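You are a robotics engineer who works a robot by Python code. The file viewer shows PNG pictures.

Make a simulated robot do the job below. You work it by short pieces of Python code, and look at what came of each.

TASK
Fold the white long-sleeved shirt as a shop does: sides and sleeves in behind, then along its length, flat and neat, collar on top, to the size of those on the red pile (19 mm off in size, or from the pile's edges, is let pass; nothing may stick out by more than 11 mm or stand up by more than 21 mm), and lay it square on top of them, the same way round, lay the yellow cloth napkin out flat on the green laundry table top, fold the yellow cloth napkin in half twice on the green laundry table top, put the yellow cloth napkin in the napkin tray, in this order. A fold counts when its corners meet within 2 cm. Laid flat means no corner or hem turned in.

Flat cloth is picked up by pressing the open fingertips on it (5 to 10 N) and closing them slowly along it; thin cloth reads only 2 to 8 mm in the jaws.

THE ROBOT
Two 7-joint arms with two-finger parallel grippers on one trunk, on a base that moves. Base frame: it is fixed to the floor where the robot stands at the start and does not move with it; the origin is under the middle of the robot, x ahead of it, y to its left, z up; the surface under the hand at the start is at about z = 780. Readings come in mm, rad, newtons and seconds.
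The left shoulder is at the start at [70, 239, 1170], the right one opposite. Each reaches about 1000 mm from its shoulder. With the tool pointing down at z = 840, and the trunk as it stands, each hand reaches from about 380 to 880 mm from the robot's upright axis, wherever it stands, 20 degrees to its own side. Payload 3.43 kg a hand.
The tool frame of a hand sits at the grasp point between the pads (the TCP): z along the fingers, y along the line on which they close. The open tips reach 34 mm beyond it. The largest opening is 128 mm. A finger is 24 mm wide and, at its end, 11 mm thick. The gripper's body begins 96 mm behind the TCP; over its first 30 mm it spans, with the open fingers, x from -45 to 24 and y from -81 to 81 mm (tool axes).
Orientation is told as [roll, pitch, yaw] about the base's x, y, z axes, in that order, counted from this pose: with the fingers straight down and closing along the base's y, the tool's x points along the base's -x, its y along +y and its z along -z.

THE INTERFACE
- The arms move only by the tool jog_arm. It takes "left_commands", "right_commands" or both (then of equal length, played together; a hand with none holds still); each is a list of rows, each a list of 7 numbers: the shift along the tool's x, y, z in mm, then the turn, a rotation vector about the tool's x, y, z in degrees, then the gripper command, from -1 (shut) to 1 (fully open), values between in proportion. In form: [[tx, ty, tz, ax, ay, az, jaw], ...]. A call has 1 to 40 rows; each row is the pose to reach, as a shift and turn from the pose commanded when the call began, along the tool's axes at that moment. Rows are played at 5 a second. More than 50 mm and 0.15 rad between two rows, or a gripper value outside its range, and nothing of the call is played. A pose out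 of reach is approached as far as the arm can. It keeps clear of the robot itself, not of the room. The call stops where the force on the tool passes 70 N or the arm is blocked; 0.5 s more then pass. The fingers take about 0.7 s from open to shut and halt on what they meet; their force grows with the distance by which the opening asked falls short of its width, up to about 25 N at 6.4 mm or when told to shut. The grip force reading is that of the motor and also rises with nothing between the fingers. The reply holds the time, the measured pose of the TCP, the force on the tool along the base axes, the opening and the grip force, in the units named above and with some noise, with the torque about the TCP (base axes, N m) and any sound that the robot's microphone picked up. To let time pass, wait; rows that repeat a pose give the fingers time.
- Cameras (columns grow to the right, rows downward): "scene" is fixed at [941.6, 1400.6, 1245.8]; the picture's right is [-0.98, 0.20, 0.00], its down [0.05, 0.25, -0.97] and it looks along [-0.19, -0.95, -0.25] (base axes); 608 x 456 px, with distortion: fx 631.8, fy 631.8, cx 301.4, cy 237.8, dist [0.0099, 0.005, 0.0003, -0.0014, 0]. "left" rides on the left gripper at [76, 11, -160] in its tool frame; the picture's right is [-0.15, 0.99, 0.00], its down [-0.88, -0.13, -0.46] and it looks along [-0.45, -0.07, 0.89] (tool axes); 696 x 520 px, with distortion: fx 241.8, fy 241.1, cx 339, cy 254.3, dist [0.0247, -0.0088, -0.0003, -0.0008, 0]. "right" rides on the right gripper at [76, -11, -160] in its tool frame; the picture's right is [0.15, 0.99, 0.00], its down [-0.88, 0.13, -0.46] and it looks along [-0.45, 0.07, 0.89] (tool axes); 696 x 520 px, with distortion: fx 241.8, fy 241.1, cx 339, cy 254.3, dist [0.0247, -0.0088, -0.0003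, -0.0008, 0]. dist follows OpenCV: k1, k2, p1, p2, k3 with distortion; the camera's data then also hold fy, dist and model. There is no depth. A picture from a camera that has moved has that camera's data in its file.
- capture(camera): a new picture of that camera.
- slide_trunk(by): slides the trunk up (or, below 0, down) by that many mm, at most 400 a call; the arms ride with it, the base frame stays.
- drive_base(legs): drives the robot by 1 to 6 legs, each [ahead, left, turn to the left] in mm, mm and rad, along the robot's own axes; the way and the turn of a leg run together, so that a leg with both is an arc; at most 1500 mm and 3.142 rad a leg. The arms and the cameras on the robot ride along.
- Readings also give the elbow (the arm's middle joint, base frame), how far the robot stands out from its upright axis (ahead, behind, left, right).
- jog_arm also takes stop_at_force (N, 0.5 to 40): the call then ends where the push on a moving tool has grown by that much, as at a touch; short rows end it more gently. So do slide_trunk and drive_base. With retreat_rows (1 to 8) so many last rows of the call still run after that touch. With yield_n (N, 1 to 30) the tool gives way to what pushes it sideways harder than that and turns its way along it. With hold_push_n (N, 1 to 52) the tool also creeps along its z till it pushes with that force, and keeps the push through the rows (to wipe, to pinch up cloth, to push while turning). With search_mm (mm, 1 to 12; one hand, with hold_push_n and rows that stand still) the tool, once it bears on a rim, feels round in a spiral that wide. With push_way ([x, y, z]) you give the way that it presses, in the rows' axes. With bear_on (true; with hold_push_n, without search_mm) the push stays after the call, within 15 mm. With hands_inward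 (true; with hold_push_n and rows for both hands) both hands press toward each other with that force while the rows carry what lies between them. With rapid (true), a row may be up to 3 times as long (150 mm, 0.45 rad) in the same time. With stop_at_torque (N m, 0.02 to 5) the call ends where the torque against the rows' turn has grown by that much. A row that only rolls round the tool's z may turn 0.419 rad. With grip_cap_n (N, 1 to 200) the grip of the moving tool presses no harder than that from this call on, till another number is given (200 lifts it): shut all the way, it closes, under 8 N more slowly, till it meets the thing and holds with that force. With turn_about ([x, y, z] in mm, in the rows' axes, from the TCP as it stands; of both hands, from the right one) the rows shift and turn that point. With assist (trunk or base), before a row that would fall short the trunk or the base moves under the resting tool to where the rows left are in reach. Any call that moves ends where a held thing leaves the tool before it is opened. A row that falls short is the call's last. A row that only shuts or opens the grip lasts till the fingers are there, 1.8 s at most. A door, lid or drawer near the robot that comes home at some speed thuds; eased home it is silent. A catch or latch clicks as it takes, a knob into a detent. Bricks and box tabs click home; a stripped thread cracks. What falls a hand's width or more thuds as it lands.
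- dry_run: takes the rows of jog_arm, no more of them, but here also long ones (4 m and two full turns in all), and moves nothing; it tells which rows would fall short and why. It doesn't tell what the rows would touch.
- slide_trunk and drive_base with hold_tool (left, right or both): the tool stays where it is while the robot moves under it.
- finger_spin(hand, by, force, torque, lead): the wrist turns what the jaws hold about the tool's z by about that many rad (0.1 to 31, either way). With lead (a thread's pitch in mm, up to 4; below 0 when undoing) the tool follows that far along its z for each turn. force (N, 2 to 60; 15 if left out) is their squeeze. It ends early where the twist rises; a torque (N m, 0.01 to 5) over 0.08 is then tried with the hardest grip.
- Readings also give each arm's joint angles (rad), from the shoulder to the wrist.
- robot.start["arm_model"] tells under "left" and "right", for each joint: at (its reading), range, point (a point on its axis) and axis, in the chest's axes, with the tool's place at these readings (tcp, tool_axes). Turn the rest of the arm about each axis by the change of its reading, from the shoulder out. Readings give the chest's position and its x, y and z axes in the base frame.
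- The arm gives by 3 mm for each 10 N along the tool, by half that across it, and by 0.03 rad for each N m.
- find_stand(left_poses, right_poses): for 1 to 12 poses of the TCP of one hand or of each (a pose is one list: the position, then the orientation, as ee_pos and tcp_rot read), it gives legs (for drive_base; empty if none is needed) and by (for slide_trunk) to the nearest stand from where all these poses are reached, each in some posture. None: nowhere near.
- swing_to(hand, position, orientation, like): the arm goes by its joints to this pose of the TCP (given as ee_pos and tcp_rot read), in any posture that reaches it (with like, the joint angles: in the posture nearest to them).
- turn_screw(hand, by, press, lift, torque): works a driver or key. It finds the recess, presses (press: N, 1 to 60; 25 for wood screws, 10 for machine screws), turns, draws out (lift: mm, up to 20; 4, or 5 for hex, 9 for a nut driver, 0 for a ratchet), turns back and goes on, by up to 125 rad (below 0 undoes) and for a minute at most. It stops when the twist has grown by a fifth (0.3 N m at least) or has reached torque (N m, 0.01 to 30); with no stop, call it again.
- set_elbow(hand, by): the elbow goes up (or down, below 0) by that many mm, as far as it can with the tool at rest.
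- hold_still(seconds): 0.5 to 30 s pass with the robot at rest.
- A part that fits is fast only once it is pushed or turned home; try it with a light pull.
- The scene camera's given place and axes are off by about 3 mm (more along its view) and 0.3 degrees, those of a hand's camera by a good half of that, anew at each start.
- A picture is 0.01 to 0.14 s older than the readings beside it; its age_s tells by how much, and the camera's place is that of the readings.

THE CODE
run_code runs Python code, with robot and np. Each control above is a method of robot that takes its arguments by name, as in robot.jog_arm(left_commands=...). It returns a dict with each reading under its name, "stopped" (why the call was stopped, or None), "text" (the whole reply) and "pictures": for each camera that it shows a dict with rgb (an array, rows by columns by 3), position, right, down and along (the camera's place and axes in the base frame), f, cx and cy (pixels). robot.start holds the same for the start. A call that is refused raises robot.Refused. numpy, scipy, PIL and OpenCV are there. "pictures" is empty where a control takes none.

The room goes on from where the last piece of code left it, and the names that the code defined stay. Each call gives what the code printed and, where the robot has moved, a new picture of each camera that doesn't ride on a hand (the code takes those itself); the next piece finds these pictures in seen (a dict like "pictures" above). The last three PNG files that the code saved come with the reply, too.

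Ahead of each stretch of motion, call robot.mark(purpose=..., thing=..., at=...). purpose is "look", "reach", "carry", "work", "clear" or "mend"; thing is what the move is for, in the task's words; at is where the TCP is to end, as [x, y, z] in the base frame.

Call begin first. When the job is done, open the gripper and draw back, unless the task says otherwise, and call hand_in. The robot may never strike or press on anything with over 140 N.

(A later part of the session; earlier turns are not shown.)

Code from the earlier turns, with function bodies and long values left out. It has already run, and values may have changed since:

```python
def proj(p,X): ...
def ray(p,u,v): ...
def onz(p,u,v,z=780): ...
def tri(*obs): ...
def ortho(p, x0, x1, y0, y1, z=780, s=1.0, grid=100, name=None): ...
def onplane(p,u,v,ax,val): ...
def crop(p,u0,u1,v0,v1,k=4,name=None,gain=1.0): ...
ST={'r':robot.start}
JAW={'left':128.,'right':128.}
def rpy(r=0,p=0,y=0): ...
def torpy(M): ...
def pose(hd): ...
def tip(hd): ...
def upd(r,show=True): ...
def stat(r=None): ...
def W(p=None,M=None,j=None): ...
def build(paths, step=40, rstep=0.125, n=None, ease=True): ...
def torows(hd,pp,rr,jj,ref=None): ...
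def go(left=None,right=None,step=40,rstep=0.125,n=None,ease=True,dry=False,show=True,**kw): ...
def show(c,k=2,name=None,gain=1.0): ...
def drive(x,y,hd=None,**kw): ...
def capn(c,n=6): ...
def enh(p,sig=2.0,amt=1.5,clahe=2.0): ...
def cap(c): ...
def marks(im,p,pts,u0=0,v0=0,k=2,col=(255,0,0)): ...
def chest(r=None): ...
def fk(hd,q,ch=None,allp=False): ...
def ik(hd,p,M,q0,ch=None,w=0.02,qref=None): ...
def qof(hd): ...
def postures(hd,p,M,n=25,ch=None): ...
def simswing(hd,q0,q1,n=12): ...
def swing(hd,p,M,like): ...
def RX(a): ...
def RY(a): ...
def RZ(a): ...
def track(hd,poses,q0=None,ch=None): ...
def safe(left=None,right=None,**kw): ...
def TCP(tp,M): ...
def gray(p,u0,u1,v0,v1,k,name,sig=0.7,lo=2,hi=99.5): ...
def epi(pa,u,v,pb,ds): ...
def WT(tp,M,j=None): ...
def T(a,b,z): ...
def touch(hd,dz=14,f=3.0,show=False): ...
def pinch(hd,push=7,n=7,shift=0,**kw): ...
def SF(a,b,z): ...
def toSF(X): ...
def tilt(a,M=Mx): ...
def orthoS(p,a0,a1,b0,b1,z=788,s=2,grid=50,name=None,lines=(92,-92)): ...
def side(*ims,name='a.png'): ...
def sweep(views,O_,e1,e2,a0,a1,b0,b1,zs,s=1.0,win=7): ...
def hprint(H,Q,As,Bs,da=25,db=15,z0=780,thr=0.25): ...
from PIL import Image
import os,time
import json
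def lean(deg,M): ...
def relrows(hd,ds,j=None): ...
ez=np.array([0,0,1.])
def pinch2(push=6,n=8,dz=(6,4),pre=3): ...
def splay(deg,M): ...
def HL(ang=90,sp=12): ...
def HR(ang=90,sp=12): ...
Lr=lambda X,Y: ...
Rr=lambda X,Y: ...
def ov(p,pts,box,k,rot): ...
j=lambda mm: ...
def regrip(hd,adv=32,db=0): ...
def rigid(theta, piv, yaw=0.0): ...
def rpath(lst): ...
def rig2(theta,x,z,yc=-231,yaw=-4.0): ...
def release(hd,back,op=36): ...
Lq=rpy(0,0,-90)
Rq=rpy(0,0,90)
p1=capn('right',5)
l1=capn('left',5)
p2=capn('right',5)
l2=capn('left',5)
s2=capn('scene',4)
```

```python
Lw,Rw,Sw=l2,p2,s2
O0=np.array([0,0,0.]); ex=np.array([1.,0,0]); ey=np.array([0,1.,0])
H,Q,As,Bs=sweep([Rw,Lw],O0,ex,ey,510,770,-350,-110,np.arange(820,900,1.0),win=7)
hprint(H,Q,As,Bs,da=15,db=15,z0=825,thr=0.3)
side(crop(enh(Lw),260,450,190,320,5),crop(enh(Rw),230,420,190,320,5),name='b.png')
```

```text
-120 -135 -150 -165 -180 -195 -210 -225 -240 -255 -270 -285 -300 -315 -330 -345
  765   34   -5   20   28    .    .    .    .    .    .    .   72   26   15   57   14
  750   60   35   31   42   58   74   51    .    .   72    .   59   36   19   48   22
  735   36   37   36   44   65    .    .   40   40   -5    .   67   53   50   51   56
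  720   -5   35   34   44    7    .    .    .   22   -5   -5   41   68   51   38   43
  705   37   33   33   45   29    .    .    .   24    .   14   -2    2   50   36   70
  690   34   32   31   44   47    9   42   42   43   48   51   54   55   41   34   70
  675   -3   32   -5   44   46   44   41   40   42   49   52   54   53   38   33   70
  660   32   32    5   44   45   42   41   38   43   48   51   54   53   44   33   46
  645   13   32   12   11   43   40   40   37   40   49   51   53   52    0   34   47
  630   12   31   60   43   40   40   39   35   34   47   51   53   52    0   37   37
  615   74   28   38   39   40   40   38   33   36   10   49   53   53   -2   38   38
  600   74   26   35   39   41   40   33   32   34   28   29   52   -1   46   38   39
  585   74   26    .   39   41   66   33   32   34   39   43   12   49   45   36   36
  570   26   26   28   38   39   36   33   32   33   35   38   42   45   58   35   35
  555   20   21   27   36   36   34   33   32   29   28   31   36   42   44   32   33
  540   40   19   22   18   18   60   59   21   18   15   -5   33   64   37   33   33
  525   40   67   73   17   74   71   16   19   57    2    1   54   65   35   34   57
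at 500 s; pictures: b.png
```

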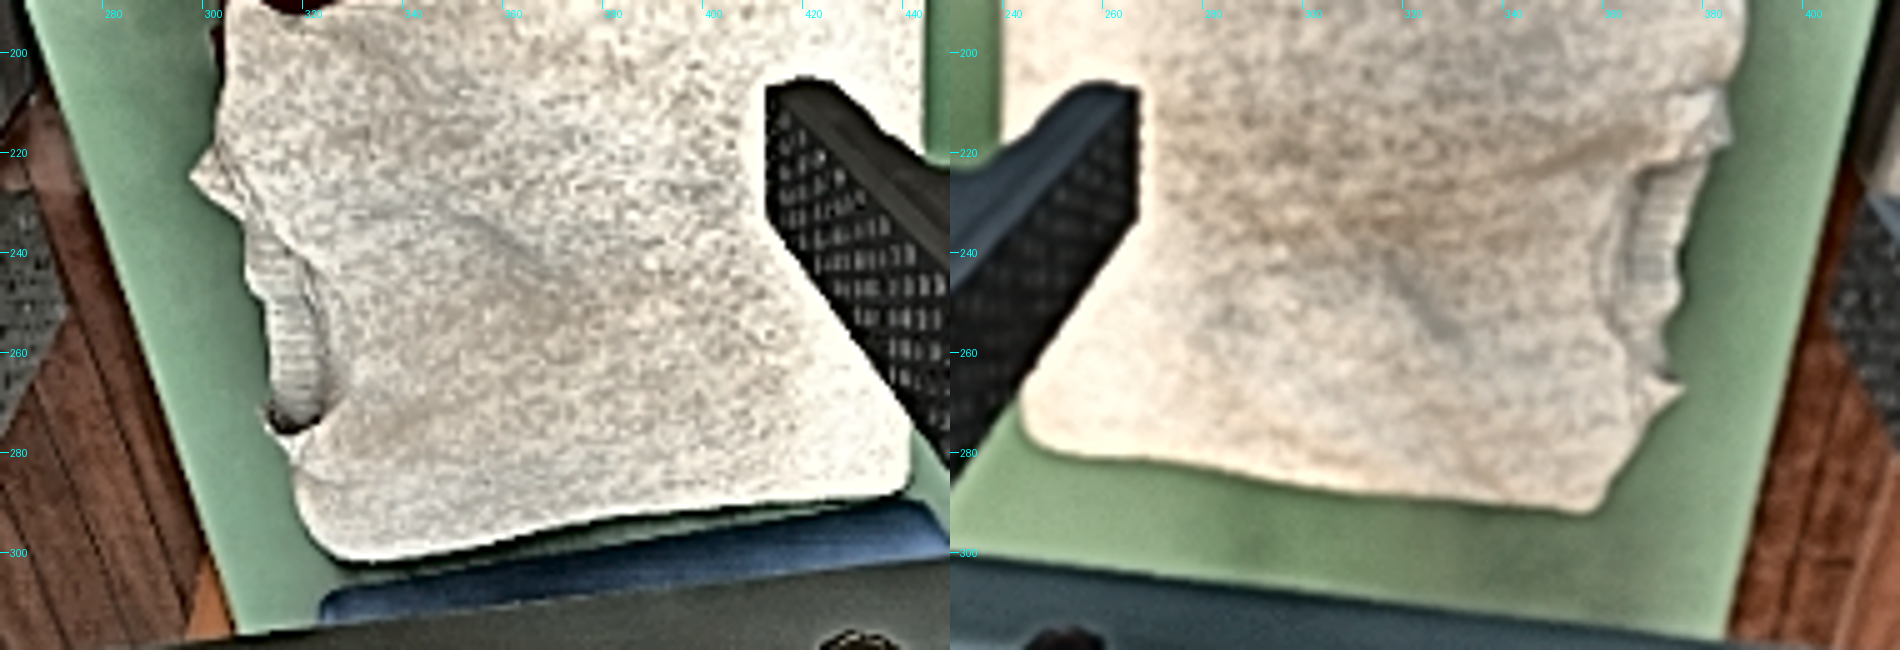

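```python
def loadpic(f):
    d=json.load(open('pics/'+f.replace('png','json'))); q=dict(Lw if 'left' in f else Rw if 'right' in f else Sw)
    q['rgb']=np.asarray(Image.open('pics/'+f).convert('RGB'))
    for k in ('position','right','down','along'): q[k]=np.array(d[k],float)
    return q
fl=[f for f in sorted(os.listdir('pics'),key=lambda s:int(s.split('_')[0])) if f.endswith('.png')][-120:]
cand=[(f,json.load(open('pics/'+f.replace('png','json')))['position']) for f in fl if 'scene' not in f]
sel=[(f,p) for f,p in cand if 640<p[0]<720 and p[1]<0 and p[2]>1180]
print(sel)
def avg(fs):
    ps=[loadpic(f) for f in fs]; q=dict(ps[-1]); q['rgb']=np.mean([p['rgb'] for p in ps],0).astype(np.uint8); return q
Lred=avg([f for f,p in sel if 'left' in f][:4]); Rred=avg([f for f,p in sel if 'right' in f][:4])
H2,Q2,As,Bs=sweep([Rred,Lred],O0,ex,ey,510,700,-350,-110,np.arange(790,860,1.0),win=7)
hprint(H2,Q2,As,Bs,da=15,db=15,z0=780,thr=0.2)
```

```text
[('968_right.png', [697.2, -412.7, 1196.9]), ('969_right.png', [697.5, -412.9, 1196.8]), ('970_right.png', [697.4, -412.9, 1196.8]), ('971_right.png', [697.4, -412.9, 1196.8]), ('972_left.png', [700.2, -65.3, 1231.3]), ('973_left.png', [700.2, -65.3, 1231.3]), ('974_left.png', [700.2, -65.3, 1231.3]), ('975_left.png', [700.2, -65.3, 1231.3])]
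      -120 -135 -150 -165 -180 -195 -210 -225 -240 -255 -270 -285 -300 -315 -330 -345
  690   10   54    .   79    .   10   10   10   38   78   79   79   73   58   63   10
  675   49   21   76   76    .   17   28   52   52   52   46   45   69   69   38   23
  660   25   54   55   44   45   46   52   52   52   50   44   44   44   74   37   22
  645   26   14   10   43   43   46   50   51   51   46   43   42   41   14   22   22
  630   29   29   67   42   43   44   48   49   48   44   43   41   40   10   35   23
  615   27   27   21   42   42   43   45   47   46   44   40   40   40   10   34   25
  600   25   26   40   41   42   42   42   44   43   40   39   40   41   75   27   27
  585   23   22   64   40   41   40   38   40   39   37   39   39   40   19   26   26
  570   21   20   23   39   39   37   36   36   36   36   38   39   40   17   25   25
  555   19   19   33   37   37   37   35   34   32   33   37   38   38   42   24   24
  540   25   25   29   35   34   34   32   32   31   32   34   36   36   42   64   24
  525   63   25   28   32   32   32   13   10   10   12   32   33   28   79   79   79
at 500 s; pictures: none, as the robot has not moved
```

```python
Rtop=pose('right')
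robot.mark(purpose='work',thing='folded white shirt (pat flat)',at=[690,-292,875])
r=safe(right=[WT([680,-296,930],Rq,50),WT([690,-292,868],Rq,40)],step=35,show=False)
r=go(right=[WT([690,-292,828],Rq,40)],n=10,ease=False,stop_at_force=16)
print(tip('right'))
s1=capn('scene',3); l1=capn('left',3)
r=go(right=[WT([690,-294,900],Rq,44),WT([640,-317,1030],Rq,120)],step=35)
p2=capn('right',5); l2=capn('left',5); s2=capn('scene',5)
side(crop(enh(Sw),235,345,190,265,6),crop(enh(s1),235,345,190,265,6),crop(enh(s2),235,345,190,265,6),name='s.png')
H3,Q3,As,Bs=sweep([p2,l2],O0,ex,ey,510,770,-350,-110,np.arange(820,900,1.0),win=7)
hprint(H3,Q3,As,Bs,da=15,db=15,z0=825,thr=0.3)
```

```text
dry 7 every row is in reach
t 504.6 stopped: stopped in row 8 (right hand): the force on the tool changed by as much as was asked; the commanded pose now lies on the row's line, as far along as the tool got base [-28.8, -184.1, -0.028] chestz 1203.6
  left [599.4, -130.2, 1062.9] [0.1, -0.1, -90.2] F [0.1, -0.5, -0.7] open 120.7 gf 0.0 elb [459.4, 171.9, 1234.5]
  right [690.5, -292.9, 885.1] [-0.3, -0.2, 90.1] F [-2.6, -0.7, 8.2] open 38.4 gf 0.5 elb [453.3, -534.4, 1136.3]
  > right joints allow a turn about the tool's z of: [3.665, -2.269]
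  > stopped in row 8 (right hand): the force on the tool changed by as much as was asked; the commanded pose now lies on the row's line, as far along as the tool got
[ 690.7 -292.8  851.1]
t 506.5 stopped: None base [-28.9, -184.1, -0.028] chestz 1205.7
  left [599.2, -130.2, 1063.3] [0.1, -0.1, -90.1] F [0.7, 0.3, -0.1] open 120.7 gf 0.0 elb [460.6, 177.1, 1236.7]
  right [640.0, -318.4, 1063.0] [0.2, -0.1, 90.1] F [-0.5, 0.0, -0.7] open 120.3 gf 0.0 elb [436.2, -581.1, 1225.7]
  > right joints allow a turn about the tool's z of: [3.491, -2.443]
      -120 -135 -150 -165 -180 -195 -210 -225 -240 -255 -270 -285 -300 -315 -330 -345
  765   58    .   38   43   47    .   50   15   60    7    .   34   18    0   62   11
  750   60   32   31   55   60   13    .    .    .   33   45   44   24    9   39   55
  735   34   34   34    9   63    .    .    .    .    .   47   47   60   41   41   40
  720   -5   33   32   27   28    .    .    .   35   21   59   62   59   42   41   68
  705   32   31   30   42    8    .   -5   24   39   42   29   13   49   39   41   67
  690   51   29   28    .    8   29   27   39   35   43   45   14   48   19   40   66
  675   -5   30    .    .   44   70   38   38   38   43   46   48   47   34   28   40
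  660   31   30    1   41   41   20   37   69   39   43   46   49   74   34   29   29
  645   10   30   58    8   40   38   37   24   22   52   47   49   -2   -5   31   30
  630   30   28   58    6   38   38   30   30    .   24   47   50   50   34   33   33
  615   74   26   36   38   39   38   31   30   34    9   47   50   -4    .   33   34
  600   74   24    .    .   39   36   29   29   31   65   45   48   -3   43   35   35
  585   74   24    3   38   64   63   30   29   32   63   43   47   47   14   33   34
  570   25   25   25   36   36   -1   30   29   62   33   35   37   44   55   32   33
  555   18   19   17   35   34   31   27   46   61   33   31   33   65   40   28   30
  540   74   64   29   26   16   60   25   52   61   27   30   57   62   32   26   27
  525   64   32   71   24   17   16   17   13    7   25   28   50   26   30   27   54
at 506 s; pictures: scene, s.png
```

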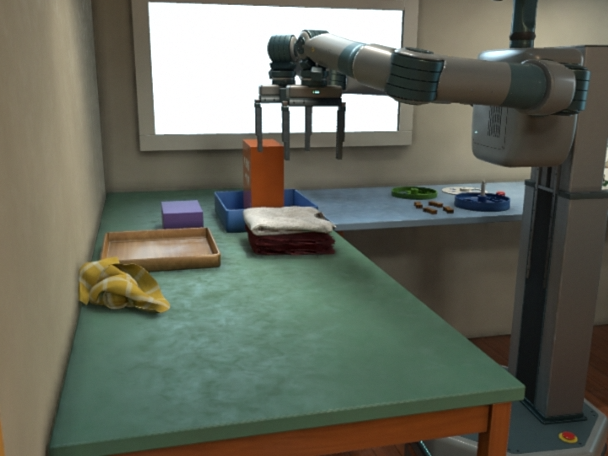

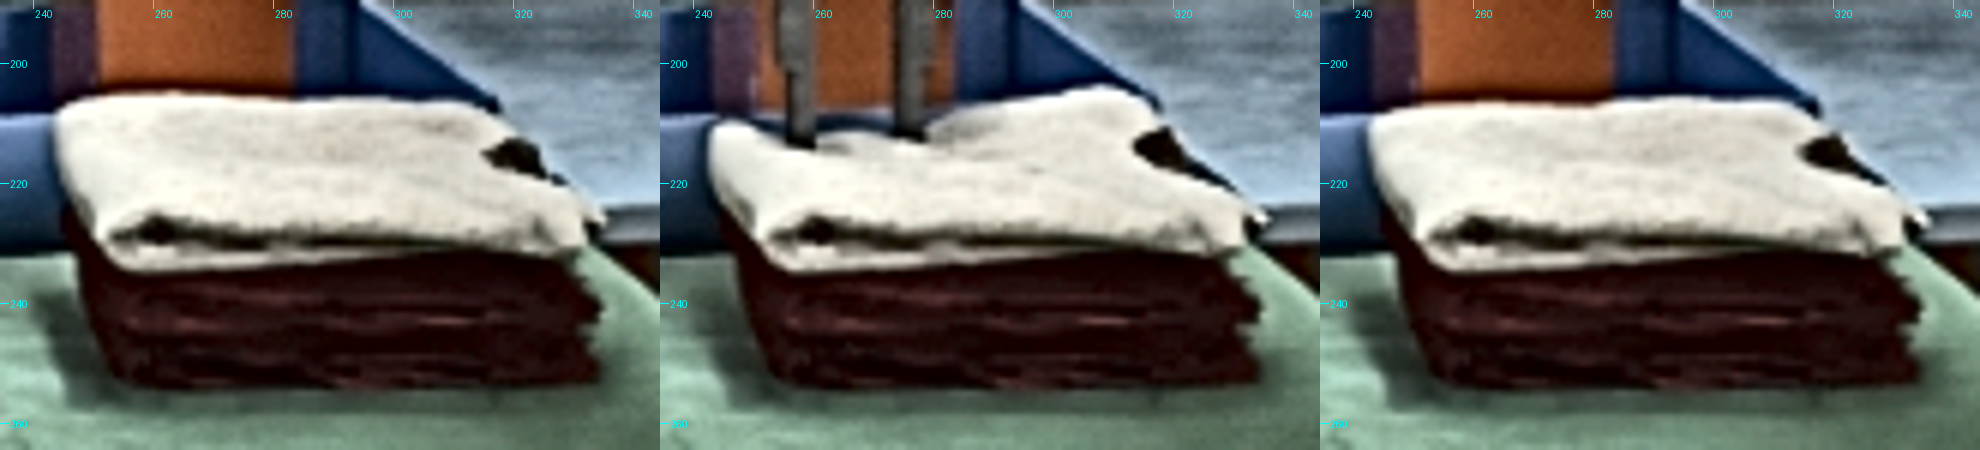

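```python
side(crop(enh(l2),270,360,160,315,7),crop(enh(p2),330,420,170,310,7),name='b.png')
side(ortho(enh(l2),500,780,-360,-100,z=843,s=3.2,grid=20),ortho(enh(p2),500,780,-360,-100,z=843,s=3.2,grid=20),name='a.png')
print(l2['position'],p2['position'])
```

```text
[ 610.6  -53.2 1224. ] [ 651.4 -394.1 1220.7]
at 506 s; pictures: b.png, a.png
```

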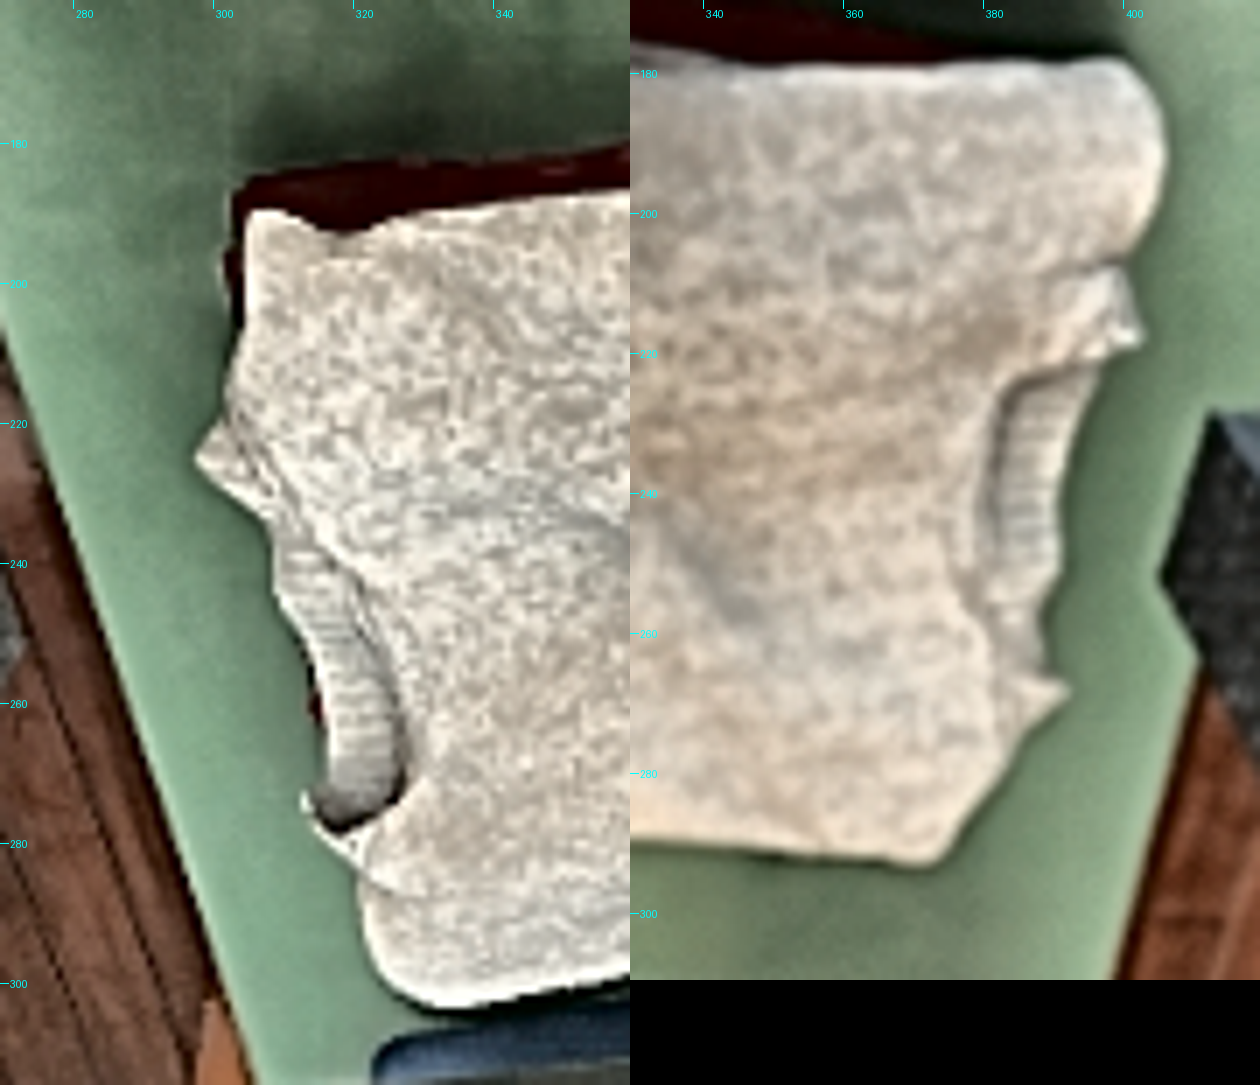

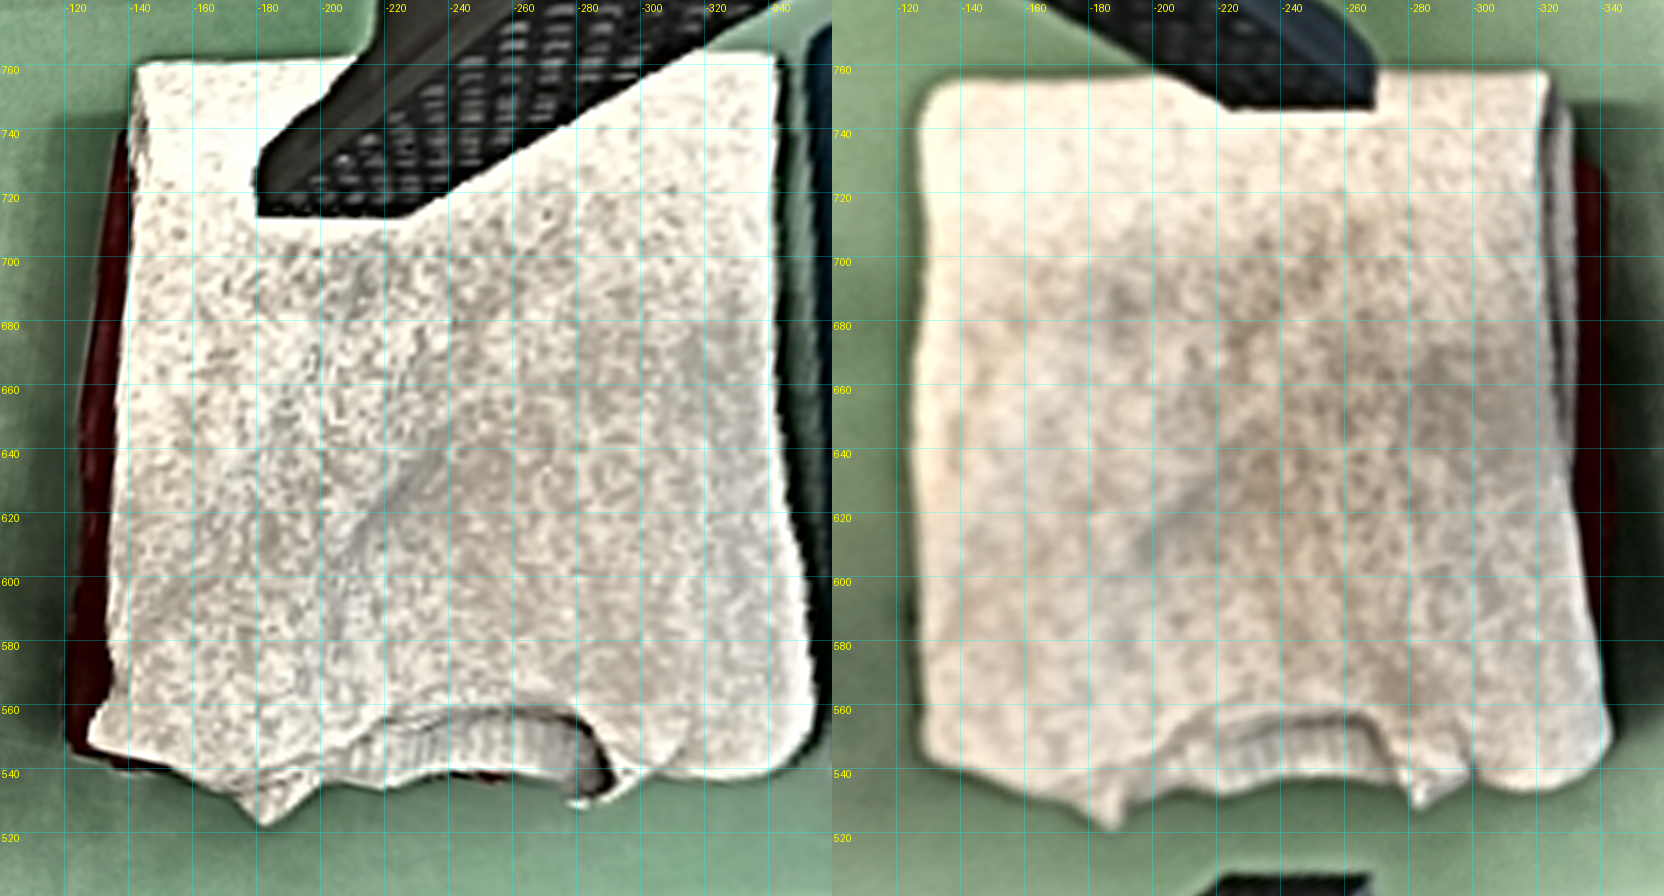

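```python
def FL(pitch,sp=10): return splay(-sp,lean(90-pitch,Lq))
def FR(pitch,sp=10): return splay(sp,lean(90-pitch,Rq))
for sh in (0,60,100):
    s_=np.array([sh,0,0.])
    print(sh)
    go(left=[WT(s_+[505,-170,930],FL(45,15),70),WT(s_+[490,-215,838],FL(0,15),60),WT(s_+[520,-225,850],FL(15,15),56),WT(s_+[578,-232,858],FL(20,15),56)],
       right=[WT(s_+[670,-280,1000],rpy(0,0,130),110),WT(s_+[690,-250,960],rpy(0,0,180),110),WT(s_+[690,-232,900],rpy(0,0,180),110),WT(s_+[716,-232,855],rpy(0,0,180),110)],dry=True)
```

```text
0
dry 19 every row is in reach
60
dry 19 every row is in reach
100
dry 19 right hand would fall short: row 13, 14, 15, 16, 17, 18, 19 (row 13: the arm is stretched; short by 5.0 mm and 0.07 rad; no clear posture reaches the last pose from here; it does with the base 100.0 mm ahead and 0.0 to the left; it does with the tool turned by [0.367, -0.367, 0.0] rad about the base axes; with assist the robot looks for a place from which the rows are in reach)
at 506 s; pictures: scene
```

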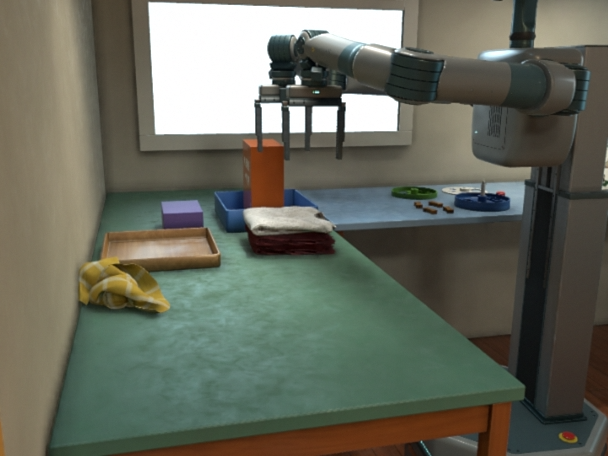

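```python
robot.mark(purpose='mend',thing='folded white shirt (square the near end)',at=[470,-215,836])
r=safe(left=[WT([505,-170,930],FL(45,15),70),WT([492,-218,836],FL(0,15),50)],
       right=[WT([670,-280,1010],rpy(0,0,45),110),WT([690,-232,960],rpy(0,0,0),104)],step=35)
l1=capn('left',6); p1=capn('right',6)
crop(enh(l1,2,1.0,3.0),280,400,130,320,8).rotate(90,expand=True).save('a.png')
g=dict(l1); g['rgb']=(255*(l1['rgb']/255.)**0.5).astype(np.uint8); crop(g,280,400,130,320,8).rotate(90,expand=True).save('c.png')
ortho(enh(p1),500,780,-360,-100,z=850,s=3,grid=20,name='b.png')
```

```text
dry 14 every row is in reach
t 510.3 stopped: None base [-28.9, -184.1, -0.028] chestz 1204.1
  left [458.2, -210.7, 837.0] [90.1, 3.6, -101.4] F [-0.5, 0.6, 0.2] open 50.7 gf 0.1 elb [394.5, 102.3, 953.2]
  right [690.3, -233.1, 995.1] [-0.2, -0.1, -0.2] F [0.0, -0.3, 0.0] open 104.7 gf 0.1 elb [461.4, -485.3, 1194.8]
  > left joints allow a turn about the tool's z of: [3.142, -3.665]
  > right joints allow a turn about the tool's z of: [2.094, -3.84]
at 510 s; pictures: scene, a.png, c.png, b.png
```

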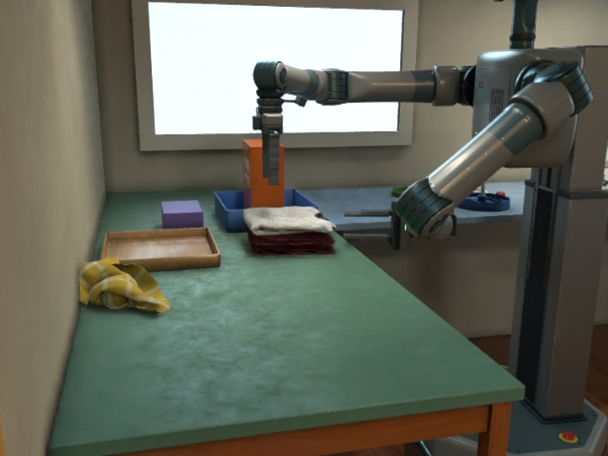

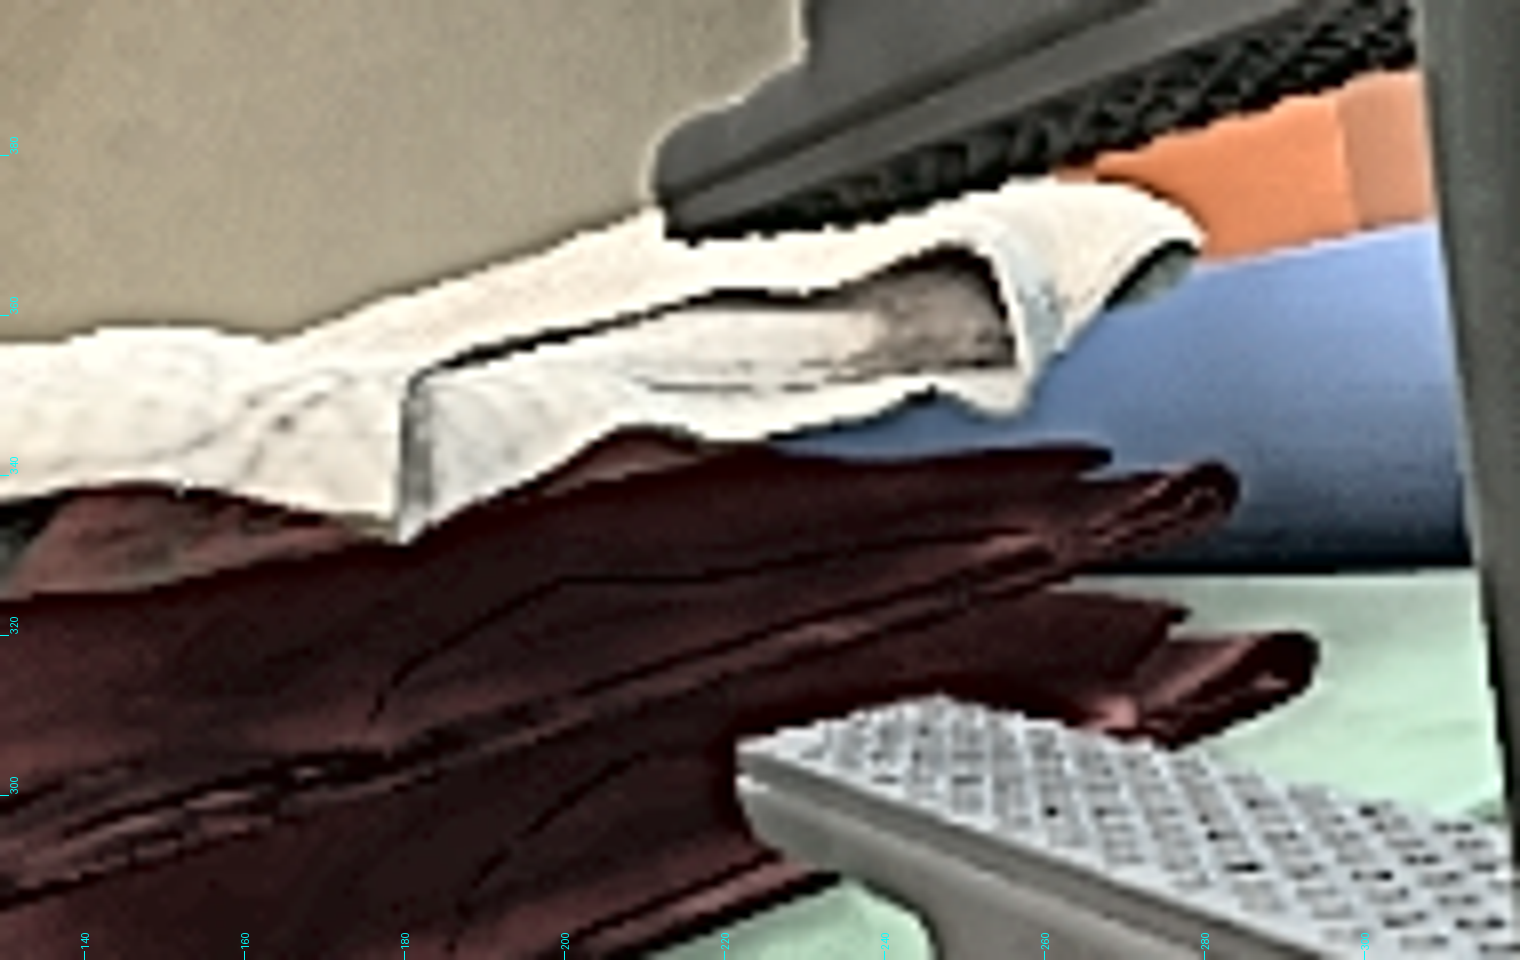

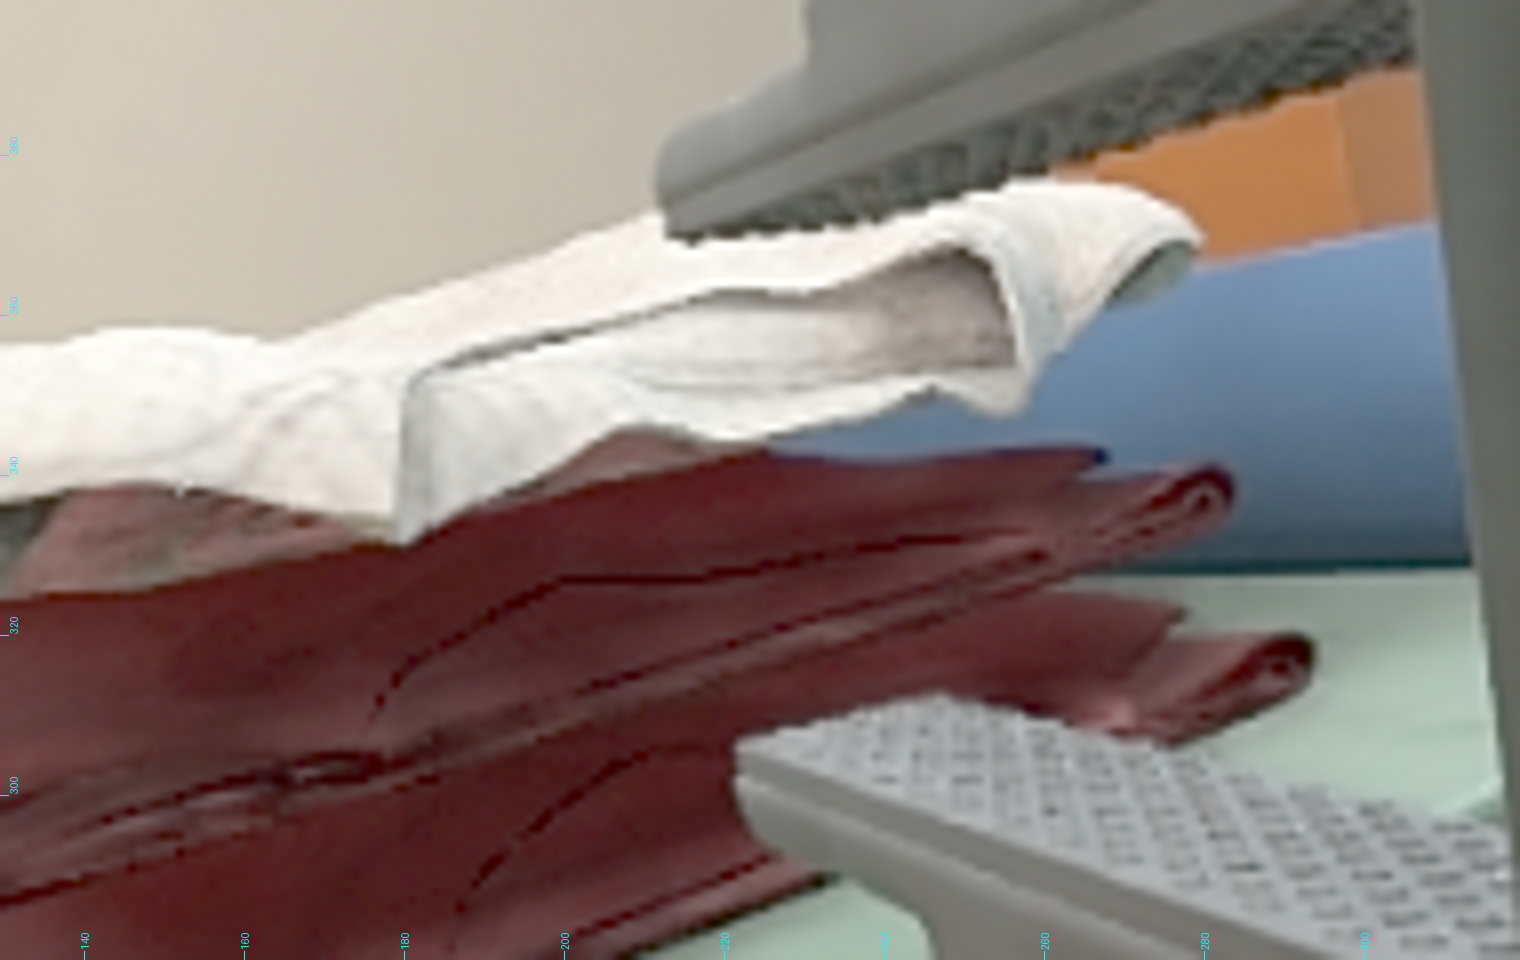

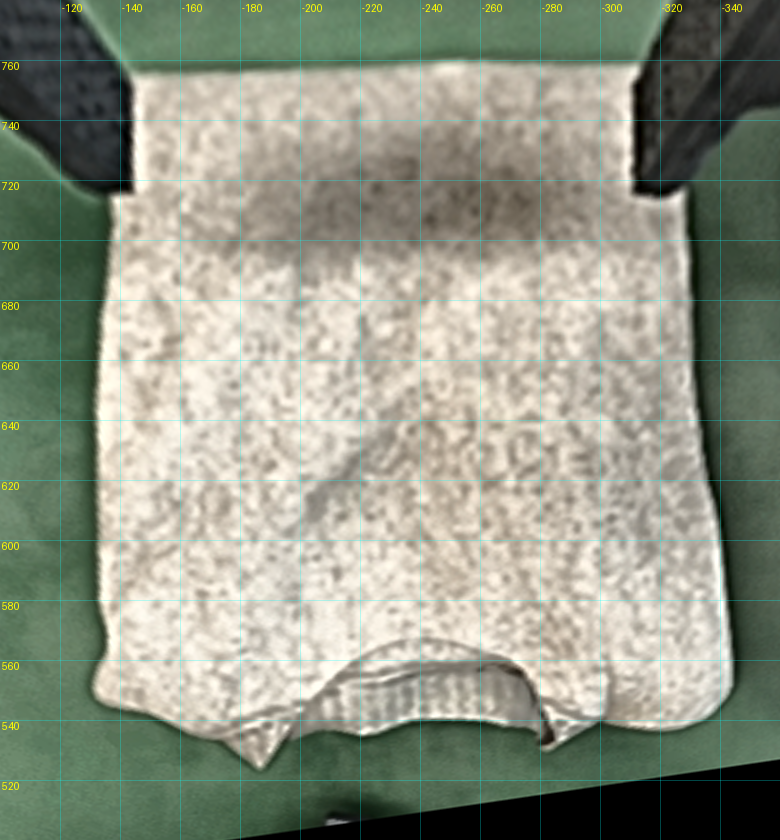

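```python
print(l1['position'])
for X,Y in ((760,440),(620,450),(900,430),(380,530),(200,540),(20,590),(1105,460)):
    u,v=400-Y/8-.5,130+X/8-.5; d=ray(l1,u,v)
    print((X,Y),[ (l1['position']+d*(x-l1['position'][0])/d[0]).round().astype(int).tolist() for x in (535,560,580,600,630)])
g=dict(l1); g['rgb']=(255*(l1['rgb']/255.)**0.6).astype(np.uint8); crop(g,280,400,50,240,8).rotate(90,expand=True).save('c.png')
s1=capn('scene',8); crop(enh(s1),235,345,190,265,12,'s.png')
```

```text
[ 315.2 -106.5  854.1]
(760, 440) [[535, -240, 841], [560, -256, 840], [580, -268, 839], [600, -280, 838], [630, -298, 836]]
(620, 450) [[535, -220, 844], [560, -233, 843], [580, -243, 842], [600, -254, 841], [630, -269, 840]]
(900, 430) [[535, -263, 838], [560, -281, 837], [580, -295, 835], [600, -309, 834], [630, -331, 832]]
(380, 530) [[535, -188, 841], [560, -197, 840], [580, -205, 838], [600, -212, 837], [630, -223, 835]]
(200, 540) [[535, -168, 844], [560, -175, 843], [580, -181, 842], [600, -187, 841], [630, -195, 840]]
(20, 590) [[535, -150, 843], [560, -155, 842], [580, -159, 841], [600, -163, 840], [630, -169, 839]]
(1105, 460) [[535, -299, 827], [560, -321, 824], [580, -339, 821], [600, -356, 819], [630, -383, 815]]
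at 510 s; pictures: c.png, s.png
```

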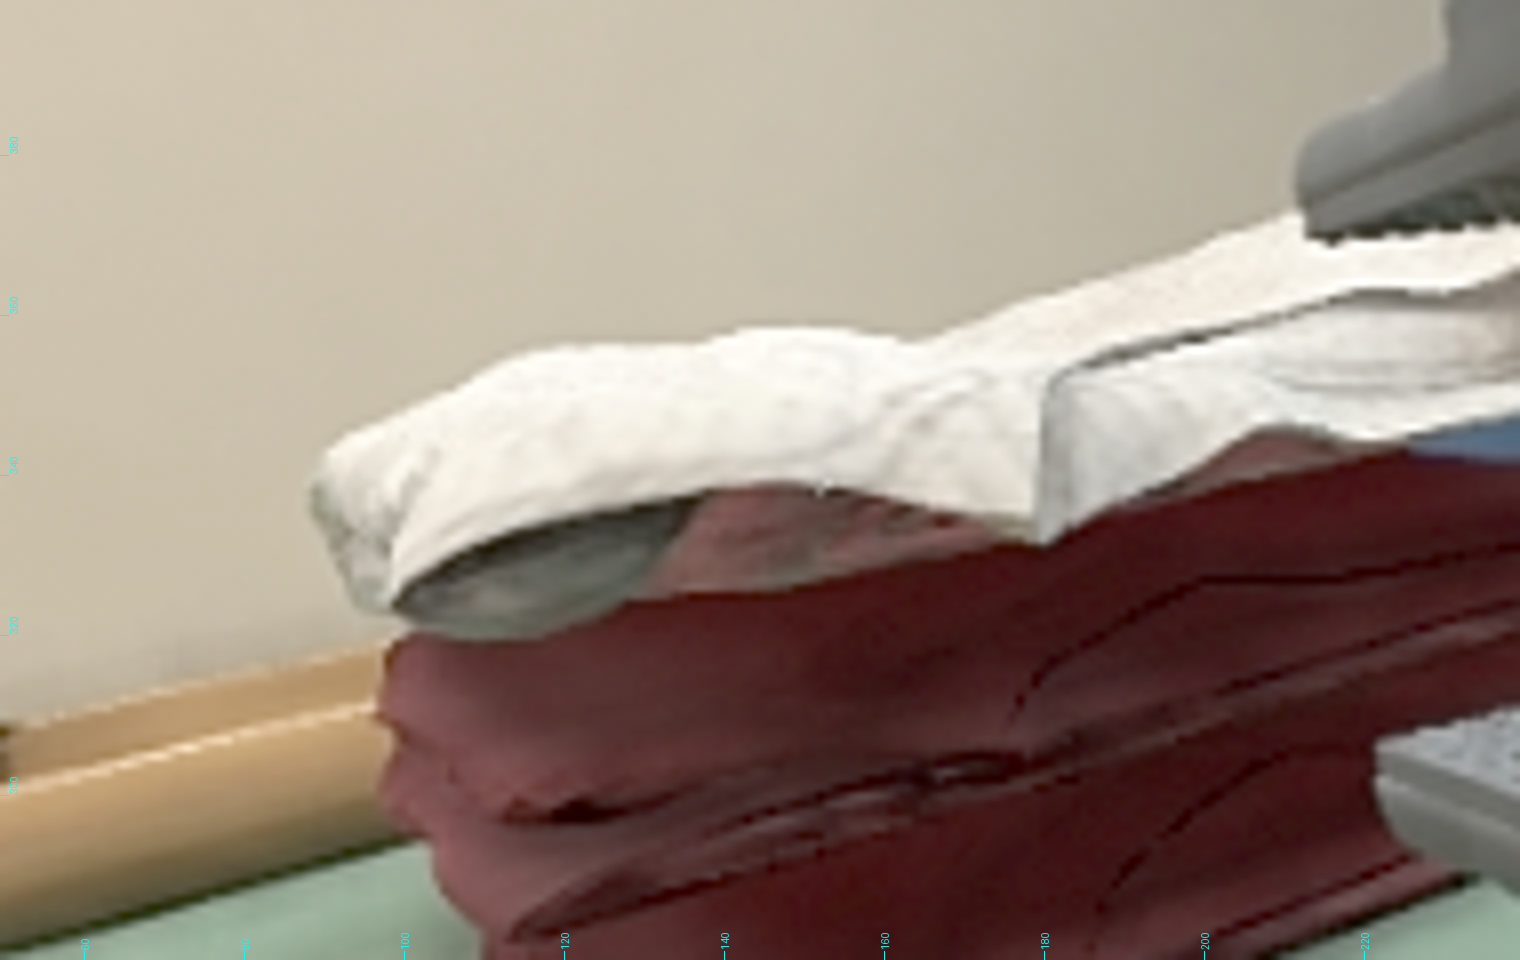

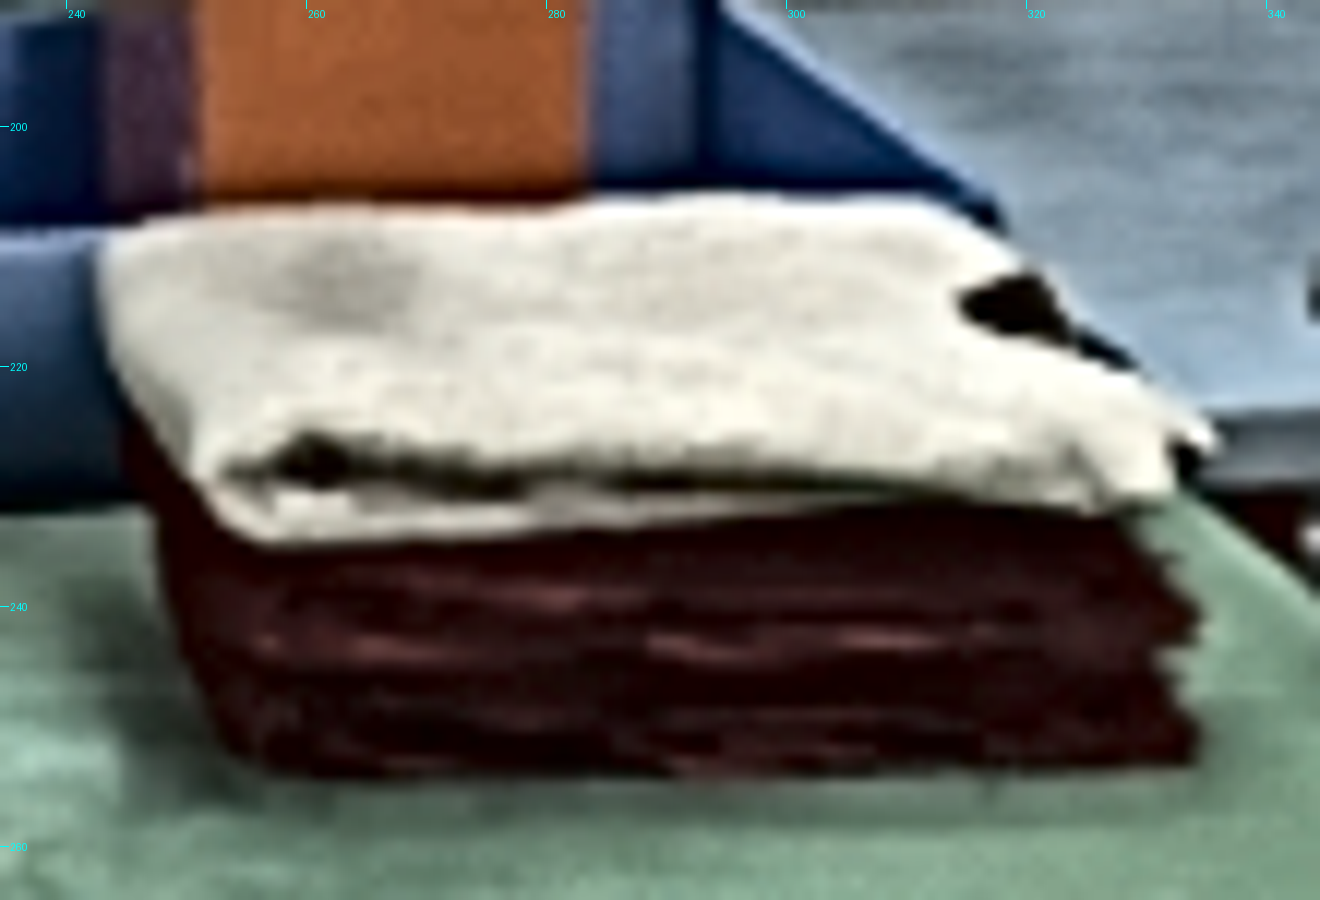

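```python
R0_=rpy(0,0,0)
robot.mark(purpose='mend',thing='folded white shirt (square the near end)',at=[645,-232,885])
r=safe(right=[WT([668,-232,900],R0_,104),WT([665,-232,862],R0_,104)],step=25,show=False)
ds=[-4*ez,-8*ez,-8*ez,-8*ez]+[-8*ez-ex*t for t in (3,6,10,10)]
r=upd(robot.jog_arm(right_commands=relrows('right',ds),hold_push_n=8))
print(tip('right'))
s2=capn('scene',8); l2=capn('left',4); p2=capn('right',4)
def stack(*ims,name='a.png'):
    M_=Image.new('RGB',(max(i.size[0] for i in ims),sum(i.size[1] for i in ims))); y=0
    for i in ims: M_.paste(i,(0,y)); y+=i.size[1]
    M_.save(name)
stack(crop(enh(s1),235,345,198,248,12),crop(enh(s2),235,345,198,248,12),name='s.png')
def gam(p,gm=0.6): g=dict(p); g['rgb']=(255*(p['rgb']/255.)**gm).astype(np.uint8); return g
stack(crop(gam(l1),300,385,70,310,6).rotate(90,expand=True),crop(gam(l2),300,385,70,310,6).rotate(90,expand=True),name='c.png')
ortho(enh(p2),490,780,-360,-100,z=850,s=3,grid=20,name='b.png')
```

```text
dry 6 every row is in reach
t 514.0 stopped: None base [-28.8, -184.1, -0.028] chestz 1200.7
  left [458.2, -210.7, 837.0] [90.0, 3.6, -101.3] F [-0.2, -0.3, -0.1] open 50.7 gf 0.0 elb [393.4, 104.6, 951.6]
  right [658.6, -230.5, 885.5] [-0.2, -0.5, 0.1] F [3.6, -0.7, 7.0] open 104.7 gf 0.0 elb [453.2, -500.8, 1131.0]
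  > right joints allow a turn about the tool's z of: [1.92, -4.014]
[ 658.9 -230.6  851.5]
at 520 s; pictures: scene, s.png, c.png, b.png
```

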